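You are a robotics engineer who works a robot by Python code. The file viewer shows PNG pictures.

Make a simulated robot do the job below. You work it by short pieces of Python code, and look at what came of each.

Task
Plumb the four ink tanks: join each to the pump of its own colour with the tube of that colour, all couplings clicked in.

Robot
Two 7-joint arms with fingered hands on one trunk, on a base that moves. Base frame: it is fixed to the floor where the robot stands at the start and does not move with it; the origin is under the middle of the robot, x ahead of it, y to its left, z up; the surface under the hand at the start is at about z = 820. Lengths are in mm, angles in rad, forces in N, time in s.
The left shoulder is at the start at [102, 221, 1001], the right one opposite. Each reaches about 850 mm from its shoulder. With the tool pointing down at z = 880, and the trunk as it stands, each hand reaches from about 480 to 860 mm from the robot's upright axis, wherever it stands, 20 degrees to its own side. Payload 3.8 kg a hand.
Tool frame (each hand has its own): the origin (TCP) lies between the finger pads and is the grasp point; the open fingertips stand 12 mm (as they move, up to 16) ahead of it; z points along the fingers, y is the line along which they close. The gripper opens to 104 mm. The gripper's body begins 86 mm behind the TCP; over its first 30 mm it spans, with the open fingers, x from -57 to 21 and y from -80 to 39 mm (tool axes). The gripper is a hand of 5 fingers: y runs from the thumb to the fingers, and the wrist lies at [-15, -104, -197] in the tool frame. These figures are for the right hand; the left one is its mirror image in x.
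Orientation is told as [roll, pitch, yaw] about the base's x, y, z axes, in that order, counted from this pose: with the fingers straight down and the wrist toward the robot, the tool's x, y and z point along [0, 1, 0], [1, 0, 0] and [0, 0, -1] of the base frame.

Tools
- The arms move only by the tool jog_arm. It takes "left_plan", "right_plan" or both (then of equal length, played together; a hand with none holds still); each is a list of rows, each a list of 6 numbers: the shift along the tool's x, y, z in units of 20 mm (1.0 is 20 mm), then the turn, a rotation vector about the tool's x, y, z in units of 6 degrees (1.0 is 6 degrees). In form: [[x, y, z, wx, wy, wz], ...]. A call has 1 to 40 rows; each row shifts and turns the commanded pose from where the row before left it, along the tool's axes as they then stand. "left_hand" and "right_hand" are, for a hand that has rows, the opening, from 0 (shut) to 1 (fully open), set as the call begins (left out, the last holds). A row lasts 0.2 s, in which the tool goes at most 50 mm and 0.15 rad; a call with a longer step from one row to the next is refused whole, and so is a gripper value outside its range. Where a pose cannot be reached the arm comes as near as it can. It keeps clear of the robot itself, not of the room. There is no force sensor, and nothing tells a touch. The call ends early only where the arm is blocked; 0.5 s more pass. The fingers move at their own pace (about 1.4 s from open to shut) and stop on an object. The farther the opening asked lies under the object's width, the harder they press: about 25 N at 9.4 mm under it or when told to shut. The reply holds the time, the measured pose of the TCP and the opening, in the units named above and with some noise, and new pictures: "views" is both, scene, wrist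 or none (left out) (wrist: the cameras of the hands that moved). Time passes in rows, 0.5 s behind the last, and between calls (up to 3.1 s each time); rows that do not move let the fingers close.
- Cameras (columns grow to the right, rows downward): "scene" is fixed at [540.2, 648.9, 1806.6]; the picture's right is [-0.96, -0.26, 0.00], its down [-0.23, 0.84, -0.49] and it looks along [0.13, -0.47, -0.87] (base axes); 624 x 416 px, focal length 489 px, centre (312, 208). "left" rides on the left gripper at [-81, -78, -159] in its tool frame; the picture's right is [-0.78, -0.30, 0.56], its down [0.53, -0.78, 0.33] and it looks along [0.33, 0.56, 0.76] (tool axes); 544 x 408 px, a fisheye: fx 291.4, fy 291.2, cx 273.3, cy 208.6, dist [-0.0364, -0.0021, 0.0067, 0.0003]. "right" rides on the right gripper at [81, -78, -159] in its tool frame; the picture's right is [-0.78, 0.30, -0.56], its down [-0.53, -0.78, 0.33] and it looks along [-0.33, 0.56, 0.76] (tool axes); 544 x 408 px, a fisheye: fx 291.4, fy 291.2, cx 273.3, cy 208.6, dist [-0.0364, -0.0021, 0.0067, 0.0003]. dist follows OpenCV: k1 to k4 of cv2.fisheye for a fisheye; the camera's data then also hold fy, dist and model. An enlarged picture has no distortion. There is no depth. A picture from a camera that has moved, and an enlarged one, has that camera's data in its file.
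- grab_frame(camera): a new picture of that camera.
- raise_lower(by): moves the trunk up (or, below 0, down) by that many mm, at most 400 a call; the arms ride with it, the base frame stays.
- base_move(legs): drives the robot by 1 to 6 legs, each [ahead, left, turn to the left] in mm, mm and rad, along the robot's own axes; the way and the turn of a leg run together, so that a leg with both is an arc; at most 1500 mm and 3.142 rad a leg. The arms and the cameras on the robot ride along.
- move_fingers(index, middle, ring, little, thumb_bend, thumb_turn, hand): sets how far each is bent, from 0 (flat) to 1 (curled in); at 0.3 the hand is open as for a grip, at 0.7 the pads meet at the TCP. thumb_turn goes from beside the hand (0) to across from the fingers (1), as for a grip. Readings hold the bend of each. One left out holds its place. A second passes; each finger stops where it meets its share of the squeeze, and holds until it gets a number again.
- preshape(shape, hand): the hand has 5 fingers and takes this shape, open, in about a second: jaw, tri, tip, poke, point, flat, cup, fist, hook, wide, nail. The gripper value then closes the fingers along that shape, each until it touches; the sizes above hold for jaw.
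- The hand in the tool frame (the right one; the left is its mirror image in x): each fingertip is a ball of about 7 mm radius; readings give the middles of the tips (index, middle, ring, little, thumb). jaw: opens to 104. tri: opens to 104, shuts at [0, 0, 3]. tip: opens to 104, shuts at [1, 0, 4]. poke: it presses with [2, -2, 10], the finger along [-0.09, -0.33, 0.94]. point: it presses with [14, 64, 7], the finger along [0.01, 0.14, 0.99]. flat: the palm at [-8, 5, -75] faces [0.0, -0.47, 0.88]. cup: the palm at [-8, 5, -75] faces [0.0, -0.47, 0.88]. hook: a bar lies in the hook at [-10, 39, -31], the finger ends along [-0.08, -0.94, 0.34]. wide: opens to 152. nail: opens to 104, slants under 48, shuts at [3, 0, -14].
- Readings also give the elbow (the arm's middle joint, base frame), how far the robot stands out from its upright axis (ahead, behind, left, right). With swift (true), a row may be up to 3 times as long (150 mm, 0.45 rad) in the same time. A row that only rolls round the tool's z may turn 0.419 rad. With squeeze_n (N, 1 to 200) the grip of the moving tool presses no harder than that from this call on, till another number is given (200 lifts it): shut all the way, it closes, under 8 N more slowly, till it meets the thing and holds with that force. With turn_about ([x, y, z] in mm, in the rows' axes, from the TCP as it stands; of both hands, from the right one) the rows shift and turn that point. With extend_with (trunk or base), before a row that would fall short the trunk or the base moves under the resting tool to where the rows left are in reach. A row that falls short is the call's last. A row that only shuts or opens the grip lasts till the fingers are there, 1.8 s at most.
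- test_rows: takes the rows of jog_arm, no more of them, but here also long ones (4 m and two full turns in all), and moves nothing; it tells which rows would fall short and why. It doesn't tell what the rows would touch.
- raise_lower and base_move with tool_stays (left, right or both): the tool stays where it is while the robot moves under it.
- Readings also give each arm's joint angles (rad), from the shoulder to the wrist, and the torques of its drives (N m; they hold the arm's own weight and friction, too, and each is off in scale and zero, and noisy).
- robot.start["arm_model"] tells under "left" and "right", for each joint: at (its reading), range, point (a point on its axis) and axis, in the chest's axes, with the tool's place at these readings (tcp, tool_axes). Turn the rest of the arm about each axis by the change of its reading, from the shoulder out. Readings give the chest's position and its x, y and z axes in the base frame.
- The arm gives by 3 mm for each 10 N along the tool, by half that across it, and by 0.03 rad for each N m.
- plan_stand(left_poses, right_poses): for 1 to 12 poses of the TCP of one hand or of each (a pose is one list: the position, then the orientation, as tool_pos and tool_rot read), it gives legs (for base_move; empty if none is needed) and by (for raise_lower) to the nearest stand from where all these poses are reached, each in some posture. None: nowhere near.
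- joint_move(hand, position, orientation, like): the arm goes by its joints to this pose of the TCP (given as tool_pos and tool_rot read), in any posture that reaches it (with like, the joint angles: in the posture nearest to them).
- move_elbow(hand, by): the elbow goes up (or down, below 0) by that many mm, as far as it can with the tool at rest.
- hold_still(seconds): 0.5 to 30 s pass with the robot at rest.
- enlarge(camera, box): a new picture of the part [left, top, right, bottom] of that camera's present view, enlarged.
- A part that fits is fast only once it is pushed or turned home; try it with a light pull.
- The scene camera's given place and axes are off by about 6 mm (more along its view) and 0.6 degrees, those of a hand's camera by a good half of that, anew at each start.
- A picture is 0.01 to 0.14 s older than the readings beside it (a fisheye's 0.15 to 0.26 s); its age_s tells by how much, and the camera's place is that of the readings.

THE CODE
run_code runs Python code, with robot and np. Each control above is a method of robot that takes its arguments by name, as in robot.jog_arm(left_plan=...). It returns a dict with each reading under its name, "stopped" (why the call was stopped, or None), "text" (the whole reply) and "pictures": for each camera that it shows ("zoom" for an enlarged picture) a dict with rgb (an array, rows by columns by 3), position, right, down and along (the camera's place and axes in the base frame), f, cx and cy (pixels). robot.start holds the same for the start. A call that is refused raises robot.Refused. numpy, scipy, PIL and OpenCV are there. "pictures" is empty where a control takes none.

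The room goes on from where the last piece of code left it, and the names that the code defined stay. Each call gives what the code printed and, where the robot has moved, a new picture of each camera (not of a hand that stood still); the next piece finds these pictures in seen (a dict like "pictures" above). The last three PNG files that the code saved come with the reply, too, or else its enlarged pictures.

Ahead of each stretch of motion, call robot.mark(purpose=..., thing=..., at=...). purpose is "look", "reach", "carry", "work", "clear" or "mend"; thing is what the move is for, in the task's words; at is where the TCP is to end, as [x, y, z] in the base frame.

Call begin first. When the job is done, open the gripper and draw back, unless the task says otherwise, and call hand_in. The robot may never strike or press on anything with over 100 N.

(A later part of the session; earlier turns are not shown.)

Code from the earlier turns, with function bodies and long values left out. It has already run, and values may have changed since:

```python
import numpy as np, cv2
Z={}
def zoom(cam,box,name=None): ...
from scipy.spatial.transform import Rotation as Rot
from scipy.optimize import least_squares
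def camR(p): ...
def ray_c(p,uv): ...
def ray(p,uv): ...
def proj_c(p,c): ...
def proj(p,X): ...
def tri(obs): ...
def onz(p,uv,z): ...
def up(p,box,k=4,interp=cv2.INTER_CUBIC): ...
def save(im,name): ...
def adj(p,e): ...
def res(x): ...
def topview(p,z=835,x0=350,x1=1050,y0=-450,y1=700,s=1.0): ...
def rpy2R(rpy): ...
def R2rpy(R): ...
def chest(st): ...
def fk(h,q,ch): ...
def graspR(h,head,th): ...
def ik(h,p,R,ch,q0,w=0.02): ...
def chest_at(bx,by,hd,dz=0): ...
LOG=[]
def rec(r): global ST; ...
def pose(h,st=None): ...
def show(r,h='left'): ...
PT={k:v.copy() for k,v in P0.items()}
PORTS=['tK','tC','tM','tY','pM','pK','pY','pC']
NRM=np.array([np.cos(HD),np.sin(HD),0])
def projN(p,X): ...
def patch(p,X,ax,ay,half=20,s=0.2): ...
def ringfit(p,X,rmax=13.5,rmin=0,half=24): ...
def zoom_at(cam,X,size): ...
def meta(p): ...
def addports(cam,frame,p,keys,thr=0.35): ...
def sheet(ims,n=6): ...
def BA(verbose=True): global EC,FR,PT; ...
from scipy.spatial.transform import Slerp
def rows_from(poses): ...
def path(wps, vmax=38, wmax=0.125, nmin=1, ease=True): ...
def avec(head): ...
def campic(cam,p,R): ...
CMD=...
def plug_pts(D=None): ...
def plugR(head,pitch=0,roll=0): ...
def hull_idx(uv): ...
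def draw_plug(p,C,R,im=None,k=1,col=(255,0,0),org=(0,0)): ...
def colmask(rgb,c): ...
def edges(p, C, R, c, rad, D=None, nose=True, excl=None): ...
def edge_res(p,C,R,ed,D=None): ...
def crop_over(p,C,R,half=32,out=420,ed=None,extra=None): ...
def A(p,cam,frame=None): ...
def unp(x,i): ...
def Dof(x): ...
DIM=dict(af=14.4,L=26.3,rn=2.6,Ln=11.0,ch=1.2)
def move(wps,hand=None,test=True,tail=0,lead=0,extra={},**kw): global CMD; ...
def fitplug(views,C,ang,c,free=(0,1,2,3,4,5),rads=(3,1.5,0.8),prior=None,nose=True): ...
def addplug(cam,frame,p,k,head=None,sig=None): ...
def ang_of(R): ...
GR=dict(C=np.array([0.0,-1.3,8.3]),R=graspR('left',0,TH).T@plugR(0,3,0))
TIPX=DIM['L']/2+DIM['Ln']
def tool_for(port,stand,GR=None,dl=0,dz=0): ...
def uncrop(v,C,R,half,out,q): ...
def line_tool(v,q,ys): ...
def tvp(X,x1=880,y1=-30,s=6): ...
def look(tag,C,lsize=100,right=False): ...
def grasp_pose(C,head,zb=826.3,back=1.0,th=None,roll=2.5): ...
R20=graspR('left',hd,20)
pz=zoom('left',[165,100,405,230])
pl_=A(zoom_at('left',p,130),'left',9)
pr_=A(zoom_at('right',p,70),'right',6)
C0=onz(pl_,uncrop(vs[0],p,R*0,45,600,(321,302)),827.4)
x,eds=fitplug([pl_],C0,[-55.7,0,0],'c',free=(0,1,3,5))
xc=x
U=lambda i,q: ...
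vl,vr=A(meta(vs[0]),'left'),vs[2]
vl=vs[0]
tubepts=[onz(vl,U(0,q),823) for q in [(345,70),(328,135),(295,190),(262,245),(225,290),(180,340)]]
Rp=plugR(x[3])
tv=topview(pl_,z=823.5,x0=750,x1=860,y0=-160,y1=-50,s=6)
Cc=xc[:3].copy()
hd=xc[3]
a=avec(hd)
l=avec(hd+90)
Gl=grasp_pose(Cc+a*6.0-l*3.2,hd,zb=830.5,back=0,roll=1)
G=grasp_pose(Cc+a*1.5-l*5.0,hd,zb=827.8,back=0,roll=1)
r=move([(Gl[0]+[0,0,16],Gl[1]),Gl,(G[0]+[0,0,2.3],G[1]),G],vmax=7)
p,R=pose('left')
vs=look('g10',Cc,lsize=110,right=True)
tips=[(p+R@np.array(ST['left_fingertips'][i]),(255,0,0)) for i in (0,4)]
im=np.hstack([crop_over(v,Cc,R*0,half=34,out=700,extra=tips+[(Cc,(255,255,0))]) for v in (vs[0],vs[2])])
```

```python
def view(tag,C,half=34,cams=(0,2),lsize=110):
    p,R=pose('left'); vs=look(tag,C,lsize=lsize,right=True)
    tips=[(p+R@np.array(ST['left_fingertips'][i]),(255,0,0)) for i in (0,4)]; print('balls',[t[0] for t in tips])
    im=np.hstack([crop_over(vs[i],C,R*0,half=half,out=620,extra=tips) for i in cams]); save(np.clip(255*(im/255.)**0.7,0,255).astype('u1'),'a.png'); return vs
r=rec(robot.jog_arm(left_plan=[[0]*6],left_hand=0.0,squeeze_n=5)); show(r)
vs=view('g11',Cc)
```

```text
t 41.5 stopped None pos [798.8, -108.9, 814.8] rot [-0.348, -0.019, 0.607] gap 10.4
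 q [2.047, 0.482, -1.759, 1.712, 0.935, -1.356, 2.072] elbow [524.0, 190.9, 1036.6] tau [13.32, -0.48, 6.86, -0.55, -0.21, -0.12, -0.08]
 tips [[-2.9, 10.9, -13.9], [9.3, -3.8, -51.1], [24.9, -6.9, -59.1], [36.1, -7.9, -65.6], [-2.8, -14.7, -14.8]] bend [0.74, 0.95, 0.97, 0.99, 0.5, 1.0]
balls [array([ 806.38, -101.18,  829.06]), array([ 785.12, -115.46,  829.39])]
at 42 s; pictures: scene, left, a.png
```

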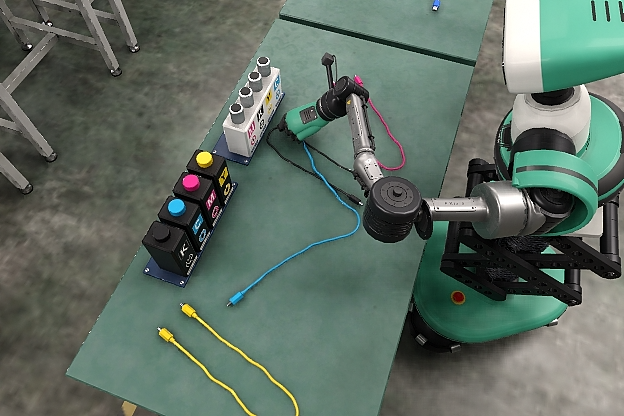

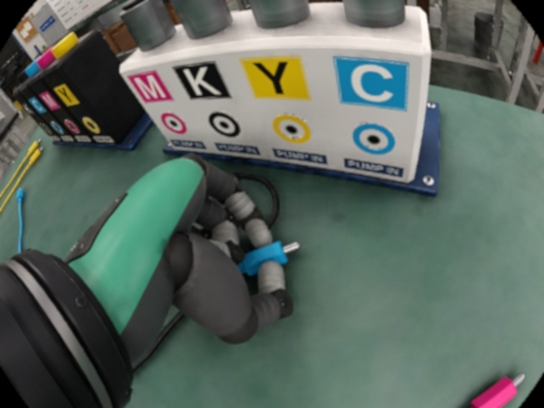

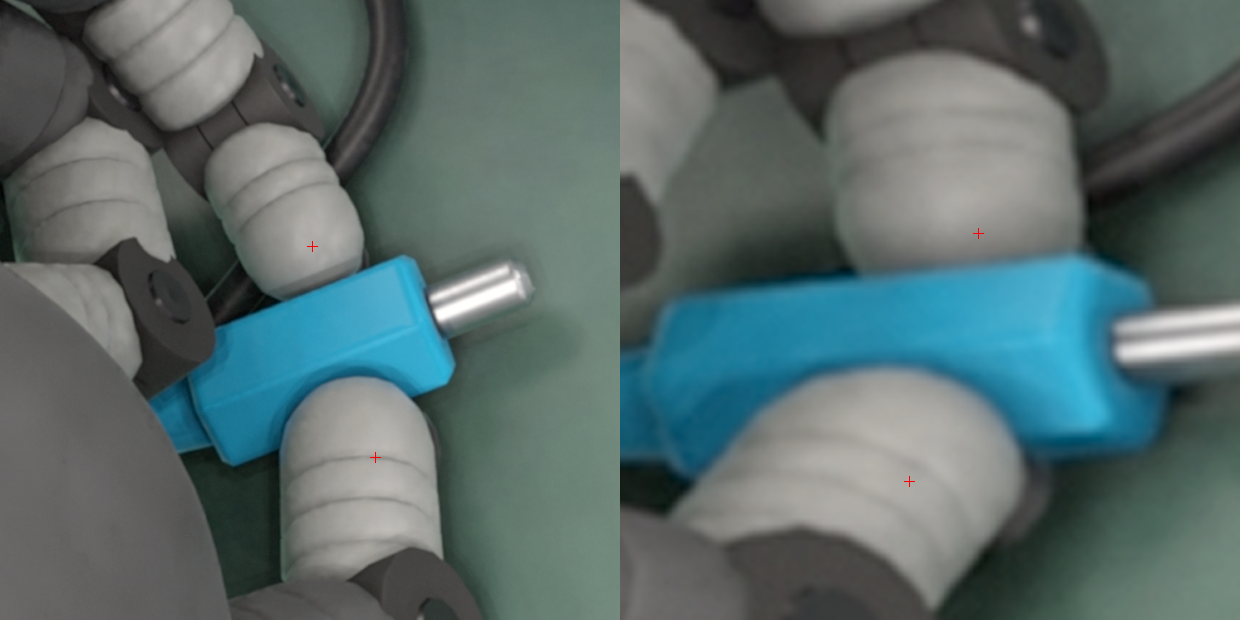

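```python
r=move([(CMD[0]+[0,0,18],CMD[1])],vmax=8)
za=zoom('left',[225,205,325,305]); zr_a=zoom_at('right',Cc+[0,0,16],70)
r=rec(robot.jog_arm(left_plan=[[0]*6]*5,left_hand=0.0,squeeze_n=25)); show(r)
zb=zoom('left',[225,205,325,305]); zr_b=zoom_at('right',Cc+[0,0,16],70)
im=np.vstack([np.hstack([za['rgb'],zb['rgb']]),np.hstack([crop_over(A(z,'right',6),Cc+[-3,-4,16],R*0,half=40,out=544) for z in (zr_a,zr_b)])]); save(np.clip(255*(im/255.)**0.7,0,255).astype('u1'),'a.png')
```

```text
4 rows; meas-cmd [ 1.19 -1.55  0.53] [ 0.18  0.15 -0.06]
t 43.4 stopped None pos [800.3, -110.0, 832.6] rot [-0.345, -0.017, 0.607] gap 9.3
 q [2.066, 0.485, -1.733, 1.71, 0.963, -1.379, 2.046] elbow [521.8, 191.6, 1044.1] tau [15.71, 0.69, 8.26, -1.34, -0.73, -0.02, -0.07]
 tips [[-3.0, 11.2, -13.1], [8.7, -2.7, -56.7], [25.3, -7.3, -63.7], [36.5, -6.2, -68.8], [-2.9, -14.7, -15.0]] bend [0.74, 1.0, 1.0, 1.0, 0.5, 1.0]
t 44.6 stopped None pos [800.4, -109.9, 832.4] rot [-0.345, -0.017, 0.607] gap 7.3
 q [2.066, 0.485, -1.733, 1.71, 0.963, -1.379, 2.046] elbow [521.8, 191.6, 1044.1] tau [15.33, -0.23, 8.12, -1.06, -0.78, -0.04, -0.03]
 tips [[-3.9, 9.6, -12.9], [8.8, -3.2, -57.7], [25.1, -3.7, -63.7], [36.2, -5.9, -69.1], [-3.5, -13.4, -15.0]] bend [0.74, 1.0, 1.0, 1.0, 0.5, 1.0]
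at 45 s; pictures: scene, left, a.png
```

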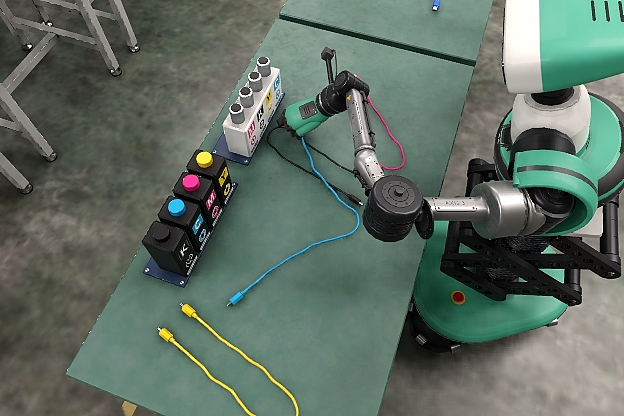

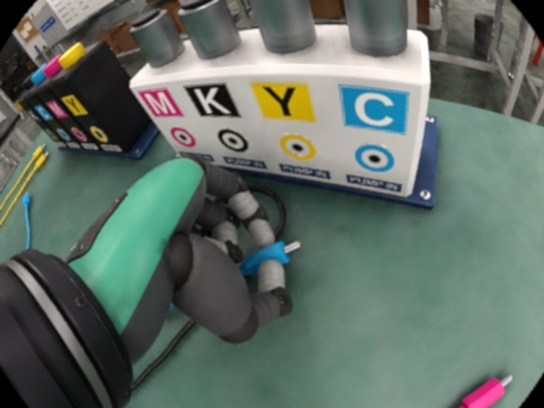

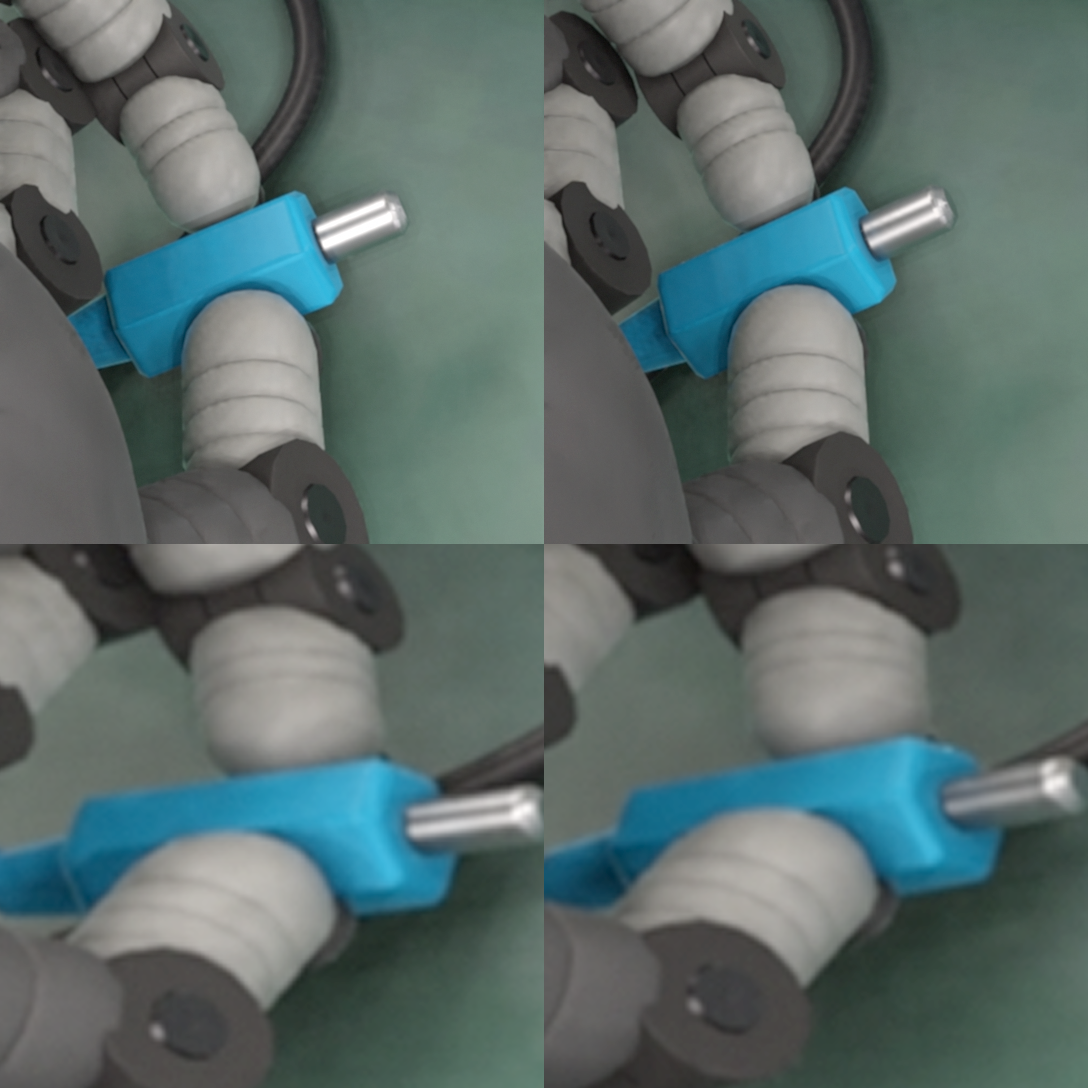

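```python
pz=zoom('left',[165,100,405,230]); ims=addports('left',12,pz,PORTS[4:]); BA(False)
p,R=pose('left')
def excl_discs(v,p,R,tips,rad=8.0):
    cs=[]
    for t in tips:
        X=p+R@np.array(t); cs.append((projN(v,X),rad*v['f']/np.linalg.norm(X-v['position'])))
    return cs
def fit2(views,x0,c,rads=(4,2.5,1.5,0.8,0.6),prior=(20,20,20,30,30,30),shift=0.6,excls=None,nose=True):
    # each further view may be shifted a little in its picture plane
    n=len(views); x=np.r_[x0,np.zeros(2*n)].astype(float); xi=x.copy(); sig=np.r_[prior,[1e-3]*2,[shift]*(2*n-2)]
    def cen(x,i): return x[:3]+camR(views[i])[:,:2]@x[6+2*i:8+2*i]
    for rad in rads:
        eds=[edges(v,cen(x,i),plugR(*x[3:6]),c,rad,nose=nose,excl=excls[i] if excls else None) for i,v in enumerate(views)]
        f=lambda z: np.r_[np.concatenate([edge_res(v,cen(z,i),plugR(*z[3:6]),eds[i]) for i,v in enumerate(views)]),0.5*(z-xi)/sig]
        x=least_squares(f,x,loss='cauchy',f_scale=max(0.2,rad/5),max_nfev=20).x
    ims=[crop_over(v,cen(x,i),plugR(*x[3:6]),ed=eds[i],out=520,half=30) for i,v in enumerate(views)]
    return x,ims
def gam(im,g=0.7): return np.clip(255*(im/255.)**g,0,255).astype('u1')
views=[A(zb,'left',12),A(zr_b,'right',6)]
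x,ims=fit2(views,np.r_[p+R@[-1,-2,-11],-55,12,0],'c'); print(x,'in tool',R.T@(x[:3]-p))
save(gam(np.hstack(ims)),'a.png')
x1,ims=fit2(views[:1],x[:6],'c'); print(x1,'in tool',R.T@(x1[:3]-p)); save(gam(np.hstack(ims)),'b.png')
```

```text
[ 796.03 -106.12  841.25  -56.25    9.41   -1.95    0.     -0.     -0.66   -0.05] in tool [  2.27  -1.28 -10.24]
[ 796.85 -105.34  839.32  -59.63   14.57    1.78   -0.      0.  ] in tool [ 3.09 -0.2  -8.47]
at 45 s; pictures: a.png, b.png
```

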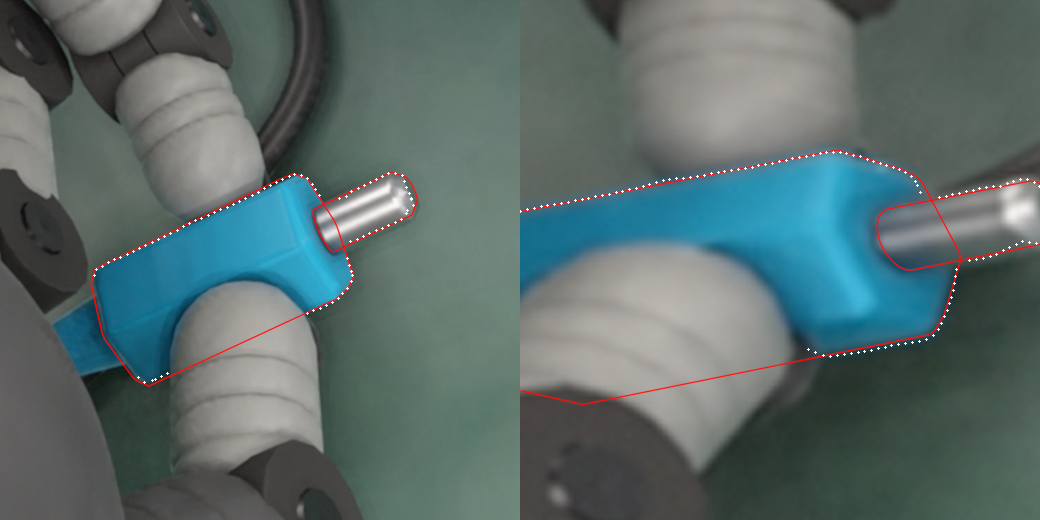

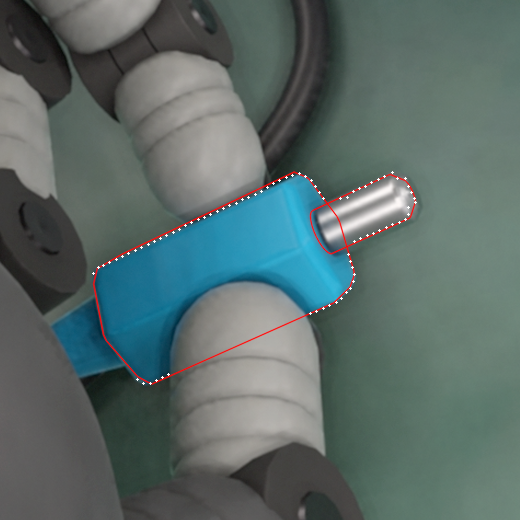

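```python
def setGR(x,p=None,R=None):
    global GR
    if p is None: p,R=pose('left')
    GR=dict(C=R.T@(x[:3]-p),R=R.T@plugR(*x[3:6])); a=GR['R'][:,0]
    print('in hand: C',GR['C'],'tip',GR['C']+a*TIPX,'theta_eff',round(np.degrees(np.arctan2(a[2],-a[0])),1),'yaw',round(np.degrees(np.arcsin(a[1])),1))
setGR(x)
Gp=tool_for('pC',18); print(Gp[0],R2rpy(Gp[1]))
robot.mark(purpose='carry',thing='cyan tube to the cyan pump',at=[float(v) for v in Gp[0]])
mid=((CMD[0]+Gp[0])/2+[-8,0,6],Slerp([0,1],Rot.from_matrix([CMD[1],Gp[1]]))(0.5).as_matrix())
r=move([mid,Gp],vmax=12,wmax=0.1)
def plug_now():
    p,R=pose('left'); return np.r_[p+R@GR['C'],ang_of(R@GR['R'])]
def shots(C,right=True):
    out=[A(zoom_at('left',C,100),'left'),A(zoom_at('scene',C,104),'scene')]
    if right: out.append(A(zoom_at('right',C,70),'right',6))
    return out
x0=plug_now(); print(x0); vs=shots(x0[:3]+NRM*12)
save(gam(np.hstack([crop_over(v,x0[:3]+NRM*10,plugR(*x0[3:]),half=42,out=600,extra=[(x0[:3]+plugR(*x0[3:])[:,0]*TIPX,(255,0,0)),(PT['pC'],(0,255,0))]) for v in vs])),'a.png')
```

```text
in hand: C [  2.27  -1.28 -10.24] tip [-21.49  -1.65  -5.91] theta_eff 10.3 yaw -0.9
[ 825.09 -160.28  858.32] [-0.18 -0.    1.5 ]
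11 rows; meas-cmd [1.31 1.08 1.68] [ 0.2  -0.28  0.19]
t 48.1 stopped None pos [826.4, -159.2, 860.0] rot [-0.185, -0.005, 1.506] gap 7.3
 q [2.023, -0.421, -1.695, 0.309, 1.136, -1.876, 2.18] elbow [505.1, -61.6, 1028.4] tau [16.47, 1.23, 1.91, -1.24, -0.71, -0.28, -0.02]
 tips [[-3.9, 9.6, -12.9], [8.8, -3.2, -57.7], [25.4, -4.8, -65.4], [37.1, -5.0, -70.0], [-3.5, -13.4, -15.0]] bend [0.74, 1.0, 1.0, 1.0, 0.5, 1.0]
[ 822.21 -160.26  869.64   -4.57    0.26   -2.79]
at 48 s; pictures: scene, left, a.png
```

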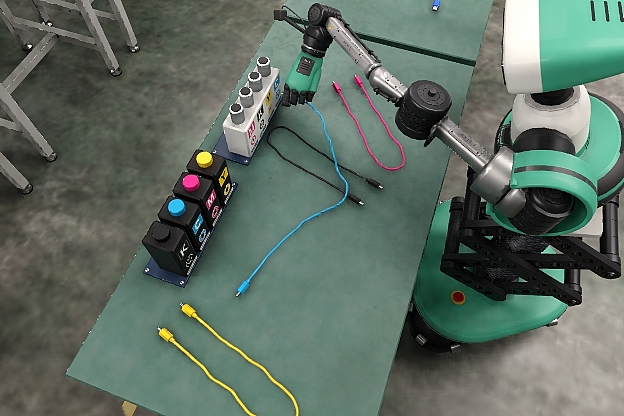

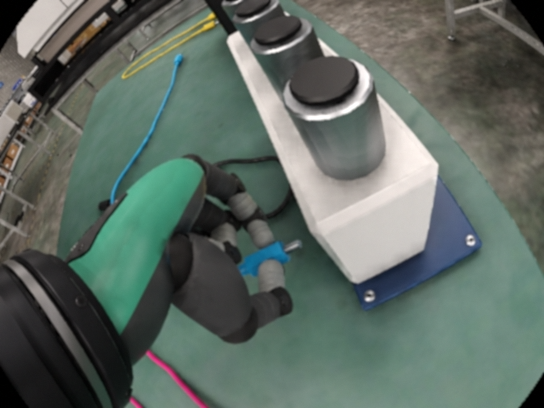

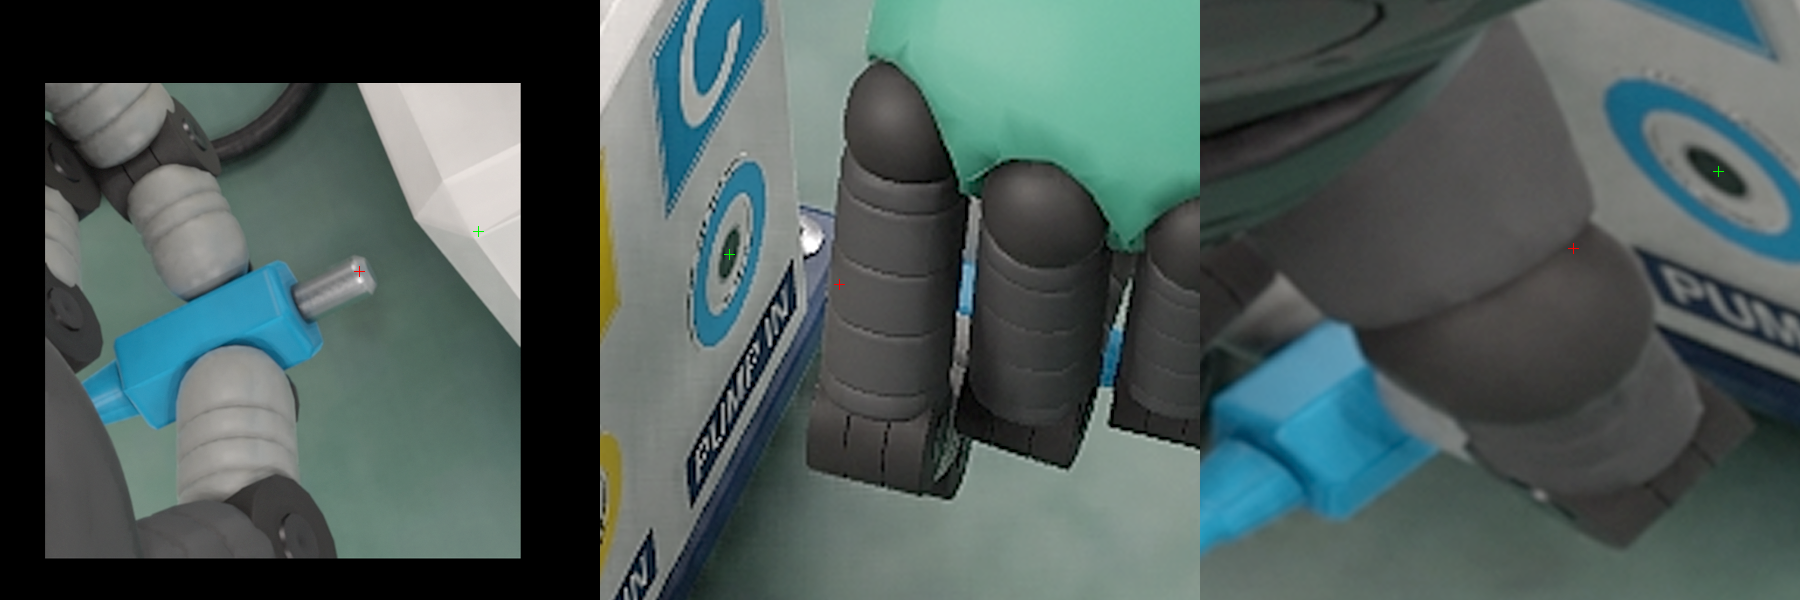

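```python
# model refinement on plugs that lay flat on the table, seen close by the left camera
cal=[(A(Z['l3_c'],'left',3),'c',np.r_[PT['c2'],23.3,0,0]),(Z['g7'][0],'c',np.r_[794.4,-109.2,827.5,-55.3,0,0]),(Z['g9'][0],'c',np.r_[799.7,-102.7,827.5,-55.2,0,0]),
     (A(Z['l2_y'],'left',2),'y',np.r_[PT['y1'],-22.3,0,0]),(A(Z['l2_y'],'left',2),'y',np.r_[PT['y2'],-22.3,0,0]),(A(Z['l3_y'],'left',3),'y',np.r_[PT['y2'],-22.3,0,0])]
xs=np.r_[DIM['af'],DIM['L'],DIM['ch'],np.array([[c[2][0],c[2][1],c[2][3]] for c in cal]).ravel()]
def Dof(x): return dict(af=x[0],L=x[1],ch=x[2],rn=2.7,Ln=11.0)
def unp(x,i): return np.r_[x[3+3*i:5+3*i],827.55],plugR(x[5+3*i])
for rad in [2,1,0.6]:
    eds=[edges(c[0],*unp(xs,i),c[1],rad,Dof(xs),nose=False) for i,c in enumerate(cal)]
    xs=least_squares(lambda x:np.concatenate([edge_res(c[0],*unp(x,i),eds[i],Dof(x)) for i,c in enumerate(cal)]),xs,loss='cauchy',f_scale=0.15,max_nfev=15).x
print(xs[:3],xs[3:].reshape(-1,3)); DIM=Dof(xs)
ims=[]
for i,c in enumerate(cal[:3]):
    C,R_=unp(xs,i); x1,im=fit2([c[0]],np.r_[C,xs[5+3*i],0,0],'c',rads=(1,0.6,0.6),nose=False); print('free fit',x1[:6]); ims.append(crop_over(c[0],C,R_,half=22,out=640,ed=eds[i]))
save(gam(np.hstack(ims)),'a.png')
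for th in (10,20):
  for b in [(150,-140,0),(150,-190,0),(165,-200,0),(150,-140,-0.15),(150,-140,-0.25),(160,-180,-0.1)]:
    ch=chest_at(*b,0); R_=graspR('left',-4.76,th); pp=PT['pC']-NRM*8-R_@np.array([2.3,-1.3,-10.2])
    q,e,mg=ik('left',pp,R_,ch,np.array(ST['left_joint angles'])); print(th,b,q,round(e,1),round(mg,2))
```

```text
[14.23 26.14  1.11] [[ 824.64  316.15   24.47]
 [ 794.75 -109.36  -55.49]
 [ 799.96 -101.52  -54.1 ]
 [ 898.67  474.47  -21.78]
 [ 874.58  415.01  -21.84]
 [ 874.8   414.78  -22.28]]
free fit [824.73 315.83 828.28  24.36  -0.3    1.07]
free fit [ 794.33 -109.55  828.63  -54.76   -1.74    0.87]
free fit [ 798.95 -102.36  830.62  -54.14   -1.03   -0.86]
10 (150, -140, 0) [ 1.99 -0.4  -1.57  0.29  0.99 -1.79  2.12] 19.2 0.0
10 (150, -190, 0) [ 2.   -0.38 -1.63  0.2   1.03 -1.79  2.03] 2.1 0.02
10 (165, -200, 0) [ 2.1  -0.17 -1.88  0.63  1.35 -1.82  2.24] 0.0 0.19
10 (150, -140, -0.15) [ 2.08 -0.15 -1.88  0.51  1.34 -1.85  2.24] 0.0 0.16
10 (150, -140, -0.25) [ 2.19  0.09 -2.04  0.84  1.52 -1.83  2.4 ] 0.0 0.18
10 (160, -180, -0.1) [ 2.16 -0.04 -1.97  0.76  1.46 -1.82  2.33] 0.0 0.19
20 (150, -140, 0) [ 1.98 -0.4  -1.58  0.33  0.92 -1.76  2.25] 1.0 0.0
20 (150, -190, 0) [ 2.09 -0.11 -1.83  0.77  1.22 -1.75  2.41] 0.0 0.26
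20 (165, -200, 0) [ 2.16 -0.03 -1.9   0.95  1.31 -1.75  2.5 ] 0.0 0.26
20 (150, -140, -0.15) [ 2.15 -0.   -1.94  0.88  1.35 -1.78  2.53] 0.0 0.23
20 (150, -140, -0.25) [ 2.22  0.19 -2.01  1.08  1.41 -1.77  2.63] 0.0 0.23
20 (160, -180, -0.1) [ 2.19  0.07 -1.96  1.03  1.37 -1.75  2.56] 0.0 0.25
at 48 s; pictures: a.png
```

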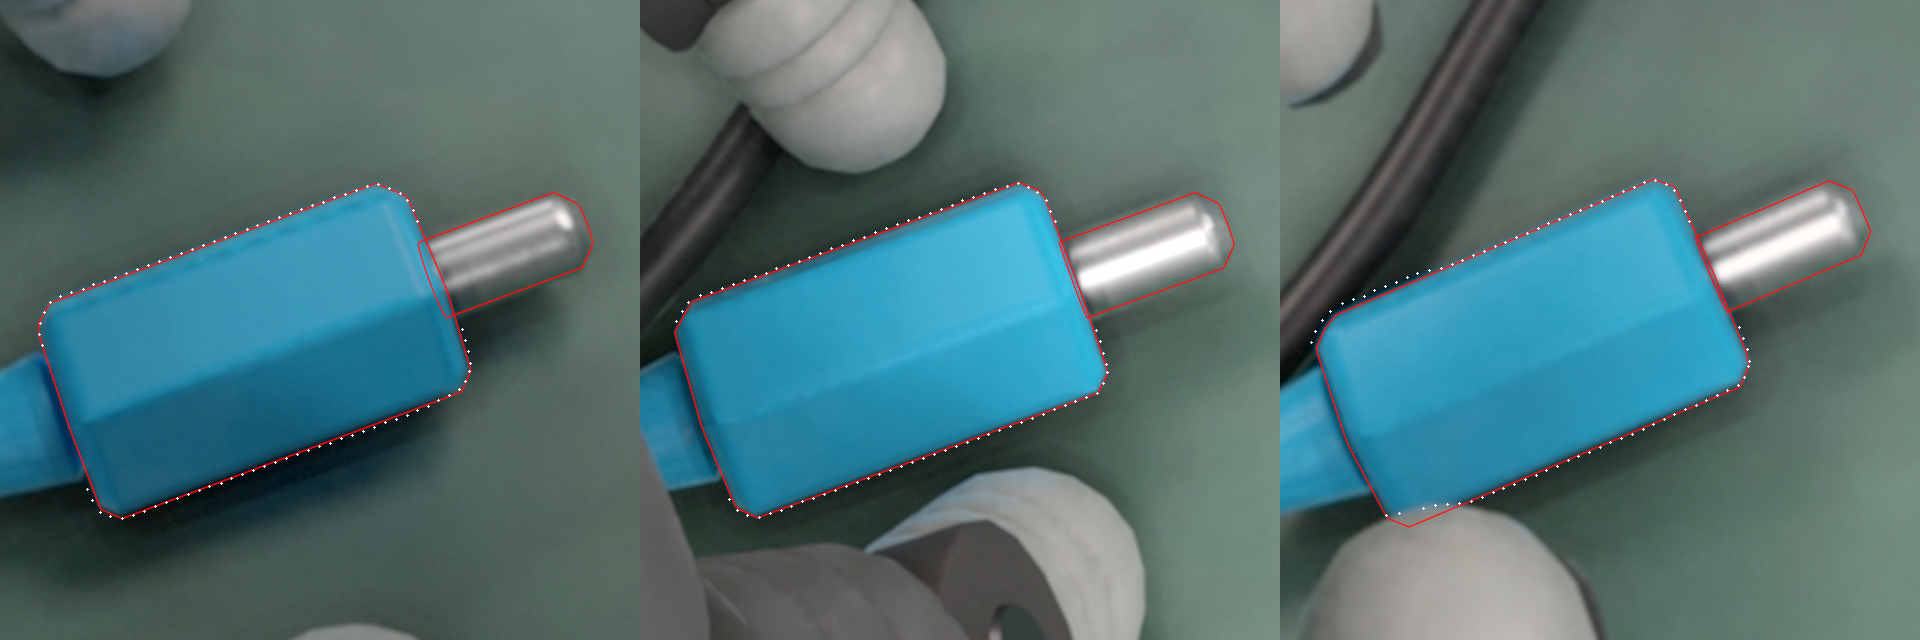

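```python
p12,R12=pose('left',LOG[-2]); 
for vv in (views,views[:1]):
    x,ims=fit2(vv,np.r_[796.0,-106.1,841.2,-56.3,10,0],'c',rads=(1.5,0.8,0.6,0.6),nose=False); print(x); setGR(x,p12,R12)
xx,ims=fit2(vs[:1],plug_now(),'c',rads=(2,1,0.6,0.6),nose=False); print(xx); setGR(xx)
xx,ims=fit2([vs[0],vs[2]],plug_now(),'c',rads=(2,1,0.6,0.6),nose=False); print(xx); setGR(xx)
save(gam(np.hstack(ims)),'a.png')
robot.mark(purpose='carry',thing='cyan tube to the cyan pump',at=[float(v) for v in Gp[0]])
r=rec(robot.base_move(legs=[[10,-42,-0.1]],tool_stays='left')); show(r); print(r['robot x, y, heading'],r['right_tool_pos'])
```

```text
[ 795.6  -106.72  842.41  -56.12    8.5    -2.46    0.     -0.     -0.16    0.18]
in hand: C [  1.64  -1.95 -11.26] tip [-22.05  -2.27  -6.55] theta_eff 11.3 yaw -0.7
[ 796.06 -106.17  841.34  -59.33   13.62   -0.97    0.     -0.  ]
in hand: C [  2.18  -1.28 -10.3 ] tip [-21.78  -2.87  -7.77] theta_eff 6.0 yaw -3.8
[ 823.09 -159.87  867.26   -6.28    4.4    -4.38    0.      0.  ]
in hand: C [ 1.87 -0.84 -7.74] tip [-22.12  -1.91  -5.14] theta_eff 6.2 yaw -2.5
[ 823.21 -160.01  867.3    -3.33   -1.09   -7.15    0.      0.     -1.62   -1.14]
in hand: C [ 1.74 -0.98 -7.76] tip [-21.91  -0.82  -2.87] theta_eff 11.7 yaw 0.4
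t 51.8 stopped None pos [826.6, -158.6, 860.7] rot [-0.178, -0.001, 1.508] gap 7.1
 q [2.033, 0.108, -1.628, 1.018, 1.161, -2.016, 2.443] elbow [571.2, 0.5, 1036.2] tau [17.51, 0.15, 6.02, -0.92, -0.56, -0.44, -0.02]
 tips [[-2.7, 10.7, -12.9], [8.8, -3.2, -57.7], [25.4, -4.8, -65.4], [37.2, -5.9, -70.6], [-3.5, -13.4, -15.0]] bend [0.74, 1.0, 1.0, 1.0, 0.5, 1.0]
[159.8, -177.3, -0.108] [655.4, -637.9, 1110.5]
at 52 s; pictures: scene, right, a.png
```

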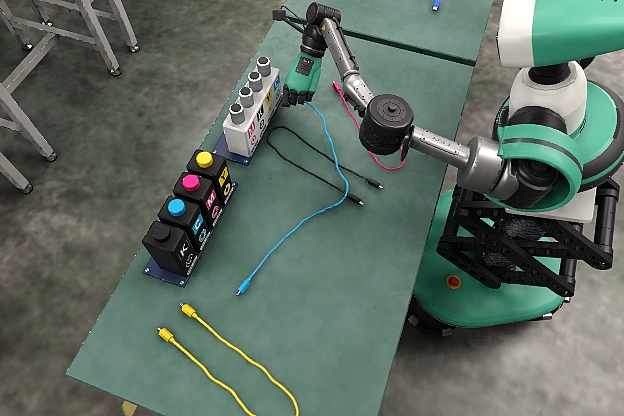

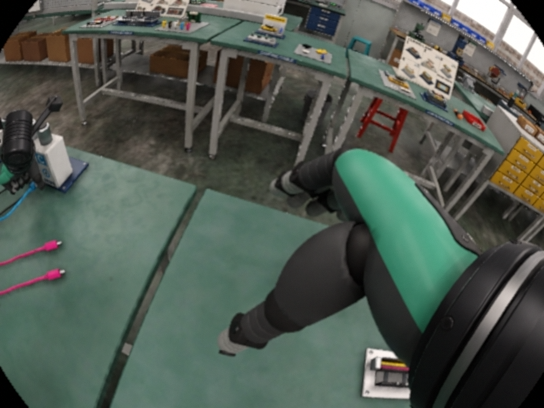

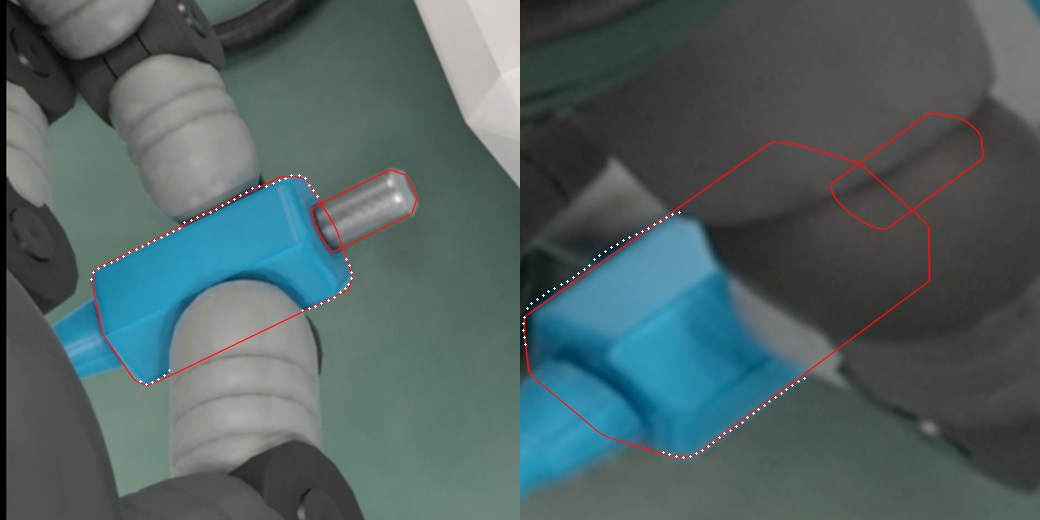

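```python
CMD=pose('left')
ch=chest(ST); qR=np.array(ST['right_joint angles'])
p0_,R0r=pose('right',robot.start); RcT=R0r.T@camR(robot.start['pictures']['right']); offR=np.array([81,-78,-159.])
def lookpose(campos,target,uv,roll):
    dc=RcT@ray_c(robot.start['pictures']['right'],uv); dw=target-campos; dw=dw/np.linalg.norm(dw)
    Rb=Rot.align_vectors([dw],[dc])[0]
    R=(Rot.from_rotvec(dw*roll)*Rb).as_matrix()
    return campos-R@offR,R
res_=[]
for campos in [np.array([780,-540,1050.]),np.array([770,-580,1060.])]:
  for uv in [(150,200),(200,100),(272,90),(140,290)]:
    for roll in np.radians(np.arange(0,360,30)):
        p_,R_=lookpose(campos,np.array([865,-40,868.]),uv,roll)
        wr=p_+R_@np.array([-15,-104,-197.])
        if np.linalg.norm(wr-np.array([238,-408,1001]))>615 or p_[2]<915 or wr[2]<930: continue
        q,e,mg=ik('right',p_,R_,ch,qR)
        if e<2: print(campos,uv,round(np.degrees(roll)),'tcp',p_.round(),'wrist',wr.round(),'rpy',R2rpy(R_),q,round(mg,2))
```

```text
[ 780. -540. 1050.] (150, 200) 0 tcp [ 722. -363.  994.] wrist [ 682. -563. 1085.] rpy [-2.1   1.43  2.42] [ 1.91  1.06 -1.35  1.59 -0.7   1.28 -0.93] 0.73
[ 780. -540. 1050.] (150, 200) 30 tcp [ 738. -351. 1035.] wrist [ 706. -552. 1126.] rpy [-1.59  0.96  2.73] [ 2.03  0.95 -1.39  1.44 -0.57  1.39 -0.41] 0.62
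[ 780. -540. 1050.] (150, 200) 60 tcp [ 772. -346. 1063.] wrist [ 749. -550. 1151.] rpy [-1.42  0.48  2.67] [ 2.08  0.77 -1.39  1.16 -0.45  1.5   0.07] 0.51
[ 780. -540. 1050.] (150, 200) 90 tcp [ 816. -350. 1073.] wrist [ 797. -557. 1154.] rpy [-1.24  0.02  2.54] [ 2.41  0.47 -2.25  0.75 -2.81 -1.61 -2.9 ] 0.05
[ 780. -540. 1050.] (150, 200) 300 tcp [ 758. -395.  922.] wrist [ 706. -598. 1000.] rpy [1.43 0.72 0.09] [ 1.52  1.   -1.04  1.45 -0.9   1.13 -2.08] 0.87
[ 780. -540. 1050.] (150, 200) 330 tcp [ 729. -379.  953.] wrist [ 682. -579. 1039.] rpy [1.66 1.2  0.1 ] [ 1.76  1.1  -1.29  1.59 -0.79  1.16 -1.51] 0.84
[ 780. -540. 1050.] (200, 100) 0 tcp [ 722. -354. 1059.] wrist [ 681. -574. 1068.] rpy [-2.88  1.1   1.69] [ 1.8   1.08 -1.25  1.59 -0.37  1.15 -1.1 ] 0.86
[ 780. -540. 1050.] (200, 100) 30 tcp [ 768. -350. 1092.] wrist [ 695. -560. 1111.] rpy [-2.11  0.84  2.16] [ 1.9   0.99 -1.26  1.5  -0.41  1.09 -0.48] 0.92
[ 780. -540. 1050.] (200, 100) 90 tcp [ 876. -373. 1079.] wrist [ 777. -558. 1155.] rpy [-1.32  0.12  2.18] [ 2.49  0.56 -2.28  0.93 -2.84 -1.17 -2.94] 0.02
[ 780. -540. 1050.] (200, 100) 300 tcp [ 702. -389.  955.] wrist [ 722. -608.  993.] rpy [1.71 0.73 0.59] [ 1.53  0.95 -1.04  1.34 -0.62  1.43 -2.23] 0.58
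[ 780. -540. 1050.] (200, 100) 330 tcp [ 697. -369. 1009.] wrist [ 690. -591. 1025.] rpy [2.34 1.04 0.91] [ 1.69  1.08 -1.22  1.53 -0.42  1.27 -1.7 ] 0.74
[ 780. -540. 1050.] (272, 90) 0 tcp [ 743. -350. 1075.] wrist [ 676. -561. 1044.] rpy [3.05 0.95 1.25] [ 1.7   1.08 -1.19  1.65 -0.28  0.91 -1.34] 0.87
[ 780. -540. 1050.] (272, 90) 30 tcp [ 795. -351. 1096.] wrist [ 683. -545. 1093.] rpy [-2.4   0.9   1.75] [ 1.86  1.03 -1.26  1.6  -0.46  0.79 -0.62] 0.91
[ 780. -540. 1050.] (272, 90) 60 tcp [ 849. -363. 1091.] wrist [ 714. -535. 1134.] rpy [-1.78  0.66  2.01] [ 1.95  0.88 -1.25  1.41 -0.73  0.87  0.09] 1.02
[ 780. -540. 1050.] (272, 90) 120 tcp [ 912. -402. 1012.] wrist [ 813. -546. 1151.] rpy [-0.92  0.08  1.97] [ 2.41  0.32 -2.52  0.59 -2.86 -1.26 -2.53] 0.0
[ 780. -540. 1050.] (272, 90) 270 tcp [ 718. -399.  931.] wrist [ 787. -608.  968.] rpy [1.41 0.2  0.78] [ 1.49  0.59 -0.73  0.89 -0.86  1.79 -2.92] 0.08
[ 780. -540. 1050.] (272, 90) 300 tcp [ 699. -378.  979.] wrist [ 736. -598.  972.] rpy [1.83 0.49 0.75] [ 1.41  0.83 -0.86  1.28 -0.55  1.48 -2.38] 0.53
[ 780. -540. 1050.] (272, 90) 330 tcp [ 708. -360. 1032.] wrist [ 695. -581. 1000.] rpy [2.33 0.77 0.87] [ 1.48  1.01 -0.99  1.53 -0.35  1.17 -1.89] 0.84
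[ 780. -540. 1050.] (140, 290) 0 tcp [ 738. -385.  940.] wrist [ 679. -546. 1083.] rpy [ 0.01  1.36 -1.82] [ 1.94  1.06 -1.39  1.63 -1.01  1.3  -0.85] 0.71
[ 780. -540. 1050.] (140, 290) 30 tcp [ 723. -368.  979.] wrist [ 706. -535. 1127.] rpy [-1.05  1.01 -3.01] [ 2.12  0.93 -1.51  1.46 -0.75  1.52 -0.43] 0.48
[ 780. -540. 1050.] (140, 290) 60 tcp [ 730. -354. 1021.] wrist [ 752. -533. 1152.] rpy [-1.16  0.52  3.01] [ 2.21  0.75 -1.62  1.17 -0.45  1.71 -0.04] 0.3
[ 780. -540. 1050.] (140, 290) 90 tcp [ 758. -347. 1055.] wrist [ 804. -541. 1154.] rpy [-1.14  0.03  2.84] [ 2.4   0.42 -2.27  0.72 -2.86 -1.9  -2.96] 0.0
[ 780. -540. 1050.] (140, 290) 270 tcp [ 857. -409.  928.] wrist [ 746. -599.  968.] rpy [ 1.32  0.06 -0.05] [ 1.28  0.67 -0.55  1.21 -1.25  0.96 -2.65] 0.35
[ 780. -540. 1050.] (140, 290) 330 tcp [ 772. -399.  915.] wrist [ 677. -564. 1034.] rpy [ 1.2   1.04 -0.5 ] [ 1.75  1.1  -1.28  1.64 -1.14  1.02 -1.35] 0.87
[ 770. -580. 1060.] (150, 200) 0 tcp [ 713. -402. 1006.] wrist [ 672. -602. 1095.] rpy [-2.14  1.42  2.39] [ 1.94  1.13 -1.35  1.55 -0.65  1.36 -0.97] 0.65
[ 770. -580. 1060.] (150, 200) 30 tcp [ 729. -390. 1046.] wrist [ 696. -592. 1136.] rpy [-1.6   0.95  2.72] [ 2.06  1.01 -1.4   1.4  -0.53  1.47 -0.44] 0.54
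[ 770. -580. 1060.] (150, 200) 60 tcp [ 763. -386. 1075.] wrist [ 739. -590. 1161.] rpy [-1.43  0.48  2.66] [ 2.1   0.82 -1.39  1.12 -0.43  1.58  0.06] 0.43
[ 770. -580. 1060.] (150, 200) 90 tcp [ 807. -390. 1084.] wrist [ 787. -598. 1164.] rpy [-1.24  0.02  2.53] [ 2.41  0.52 -2.25  0.69 -2.82 -1.7  -2.88] 0.04
[ 770. -580. 1060.] (150, 200) 270 tcp [ 790. -446.  921.] wrist [ 737. -652.  988.] rpy [1.27 0.25 0.19] [ 1.33  0.74 -0.53  1.13 -1.17  1.37 -2.66] 0.35
[ 770. -580. 1060.] (150, 200) 300 tcp [ 748. -434.  933.] wrist [ 695. -637. 1010.] rpy [1.45 0.73 0.09] [ 1.53  1.06 -1.02  1.41 -0.85  1.2  -2.13] 0.8
[ 770. -580. 1060.] (150, 200) 330 tcp [ 720. -418.  964.] wrist [ 671. -619. 1048.] rpy [1.68 1.2  0.11] [ 1.79  1.16 -1.29  1.56 -0.73  1.24 -1.56] 0.77
[ 770. -580. 1060.] (200, 100) 0 tcp [ 713. -394. 1070.] wrist [ 670. -613. 1078.] rpy [-2.88  1.1   1.68] [ 1.82  1.15 -1.25  1.55 -0.33  1.24 -1.12] 0.77
[ 770. -580. 1060.] (200, 100) 30 tcp [ 759. -391. 1104.] wrist [ 685. -600. 1121.] rpy [-2.11  0.84  2.15] [ 1.92  1.05 -1.24  1.46 -0.38  1.17 -0.5 ] 0.83
[ 770. -580. 1060.] (200, 100) 90 tcp [ 867. -414. 1091.] wrist [ 767. -599. 1165.] rpy [-1.33  0.11  2.17] [ 2.5   0.61 -2.3   0.89 -2.86 -1.25 -2.93] 0.01
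[ 770. -580. 1060.] (200, 100) 270 tcp [ 725. -448.  924.] wrist [ 756. -659.  990.] rpy [1.33 0.36 0.56] [ 1.51  0.77 -0.82  0.98 -0.89  1.69 -2.8 ] 0.21
[ 770. -580. 1060.] (200, 100) 300 tcp [ 693. -428.  966.] wrist [ 711. -647. 1002.] rpy [1.72 0.73 0.59] [ 1.57  1.01 -1.07  1.3  -0.56  1.5  -2.27] 0.51
[ 770. -580. 1060.] (200, 100) 330 tcp [ 688. -408. 1020.] wrist [ 680. -630. 1034.] rpy [2.35 1.04 0.91] [ 1.72  1.14 -1.24  1.5  -0.37  1.35 -1.73] 0.66
[ 770. -580. 1060.] (272, 90) 0 tcp [ 734. -390. 1086.] wrist [ 666. -601. 1054.] rpy [3.06 0.94 1.25] [ 1.71  1.16 -1.18  1.62 -0.23  1.   -1.35] 0.9
[ 770. -580. 1060.] (272, 90) 30 tcp [ 786. -392. 1108.] wrist [ 673. -584. 1103.] rpy [-2.4   0.89  1.74] [ 1.86  1.09 -1.23  1.58 -0.42  0.88 -0.64] 0.94
[ 770. -580. 1060.] (272, 90) 60 tcp [ 841. -404. 1102.] wrist [ 704. -575. 1144.] rpy [-1.79  0.66  2.  ] [ 1.97  0.95 -1.25  1.38 -0.67  0.94  0.04] 1.0
[ 770. -580. 1060.] (272, 90) 120 tcp [ 903. -443. 1023.] wrist [ 803. -587. 1161.] rpy [-0.92  0.07  1.97] [ 2.4   0.36 -2.53  0.53 -2.86 -1.35 -2.54] 0.0
[ 770. -580. 1060.] (272, 90) 270 tcp [ 709. -437.  942.] wrist [ 777. -647.  978.] rpy [1.41 0.19 0.78] [ 1.53  0.65 -0.77  0.85 -0.8   1.85 -2.95] 0.05
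[ 770. -580. 1060.] (272, 90) 300 tcp [ 690. -417.  991.] wrist [ 726. -637.  982.] rpy [1.83 0.49 0.74] [ 1.43  0.9  -0.87  1.24 -0.48  1.55 -2.4 ] 0.46
[ 770. -580. 1060.] (272, 90) 330 tcp [ 699. -399. 1043.] wrist [ 685. -620. 1010.] rpy [2.34 0.77 0.87] [ 1.51  1.08 -1.01  1.5  -0.28  1.25 -1.91] 0.76
[ 770. -580. 1060.] (140, 290) 0 tcp [ 729. -423.  952.] wrist [ 669. -585. 1094.] rpy [-0.02  1.37 -1.86] [ 1.97  1.13 -1.39  1.6  -0.96  1.36 -0.91] 0.65
[ 770. -580. 1060.] (140, 290) 30 tcp [ 714. -407.  991.] wrist [ 697. -575. 1137.] rpy [-1.06  1.   -3.03] [ 2.16  1.   -1.55  1.44 -0.72  1.59 -0.48] 0.42
[ 770. -580. 1060.] (140, 290) 60 tcp [ 722. -393. 1033.] wrist [ 742. -574. 1163.] rpy [-1.17  0.52  3.  ] [ 2.25  0.8  -1.65  1.13 -0.43  1.79 -0.07] 0.22
[ 770. -580. 1060.] (140, 290) 90 tcp [ 750. -386. 1066.] wrist [ 794. -582. 1164.] rpy [-1.14  0.02  2.83] [ 2.41  0.47 -2.27  0.67 -2.86 -1.99 -2.95] 0.0
[ 770. -580. 1060.] (140, 290) 270 tcp [ 847. -449.  938.] wrist [ 735. -638.  978.] rpy [ 1.33  0.07 -0.05] [ 1.28  0.72 -0.49  1.18 -1.21  1.04 -2.67] 0.33
[ 770. -580. 1060.] (140, 290) 300 tcp [ 806. -448.  922.] wrist [ 691. -622. 1002.] rpy [ 1.35  0.56 -0.22] [ 1.51  1.07 -1.03  1.47 -1.05  0.89 -2.04] 0.96
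[ 770. -580. 1060.] (140, 290) 330 tcp [ 762. -438.  927.] wrist [ 667. -603. 1044.] rpy [ 1.22  1.05 -0.5 ] [ 1.76  1.17 -1.27  1.61 -1.07  1.08 -1.43] 0.9
at 52 s; pictures: none, as the robot has not moved
```

```python
pRv,RRv=lookpose(np.array([770,-590,1075.]),np.array([865,-40,868.]),(150,270),np.radians(288))
print(pRv,R2rpy(RRv)); q,e,mg=ik('right',pRv,RRv,ch,qR); print(q,e,mg,[x_.round() for x_ in fk('right',q,ch)[2]])
cp=campic('right',pRv,RRv); print([projN(cp,PT[k]).round() for k in PORTS])
pr=path([pose('right'),(pRv,RRv)],vmax=32)
t=robot.test_rows(right_plan=rows_from(pr))['text']; print(t)
if 'every row is in reach' in t:
    robot.mark(purpose='look',thing='couplings and ports from the side',at=[float(v) for v in pRv])
    r=rec(robot.jog_arm(right_plan=rows_from(pr))); show(r,'right'); show(r)
    x0=plug_now(); vs=[A(zoom_at('left',x0[:3],100),'left'),A(zoom_at('right',x0[:3]+NRM*20,90),'right')]
    save(gam(vs[1]['rgb']),'a.png')
```

```text
[ 811.94 -454.35  941.71] [ 1.36  0.37 -0.07]
[ 1.43  0.96 -0.84  1.32 -1.01  1.02 -2.36] 0.01633884162840827 0.6387209041574478 [array([ 244., -342., 1001.]), array([ 237., -410., 1001.]), array([ 275., -486.,  979.]), array([ 389., -653.,  935.]), array([ 495., -668.,  950.]), array([ 710., -643., 1005.]), array([ 741., -603.,  984.])]
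[array([111., 270.]), array([115., 270.]), array([120., 269.]), array([126., 269.]), array([145., 267.]), array([154., 266.]), array([165., 265.]), array([177., 263.])]
every row is in reach
right fingertips at the last pose, as now bent (base frame): [[867.0, -454.0, 926.0], [862.0, -456.0, 910.0], [856.0, -464.0, 895.0], [849.0, -485.0, 886.0], [756.0, -448.0, 963.0]]
t 54.5 stopped None pos [811.9, -454.9, 942.6] rot [1.353, 0.374, -0.07] gap 103.7
 q [1.705, 1.04, -1.255, 1.316, -0.735, 0.913, -2.47] elbow [384.3, -664.3, 973.2] tau [16.34, 2.72, 8.33, -0.18, 0.59, -0.89, 0.05]
 tips [[5.6, 58.0, 2.4], [-11.3, 59.5, 4.1], [-28.3, 58.9, 0.4], [-42.5, 56.7, -18.4], [-0.4, -58.7, 2.2]] bend [0.3, 0.3, 0.3, 0.3, 0.3, 0.97]
t 54.5 stopped None pos [826.9, -158.7, 860.5] rot [-0.178, -0.001, 1.508] gap 7.1
 q [2.039, 0.11, -1.627, 1.023, 1.162, -2.021, 2.443] elbow [572.2, 4.9, 1039.4] tau [16.84, 0.19, 5.87, -1.0, -0.53, -0.47, -0.02]
 tips [[-2.7, 10.7, -12.9], [8.8, -3.2, -57.7], [25.4, -4.8, -65.4], [37.2, -5.9, -70.6], [-3.5, -13.4, -15.0]] bend [0.74, 1.0, 1.0, 1.0, 0.5, 1.0]
at 54 s; pictures: scene, right, a.png
```

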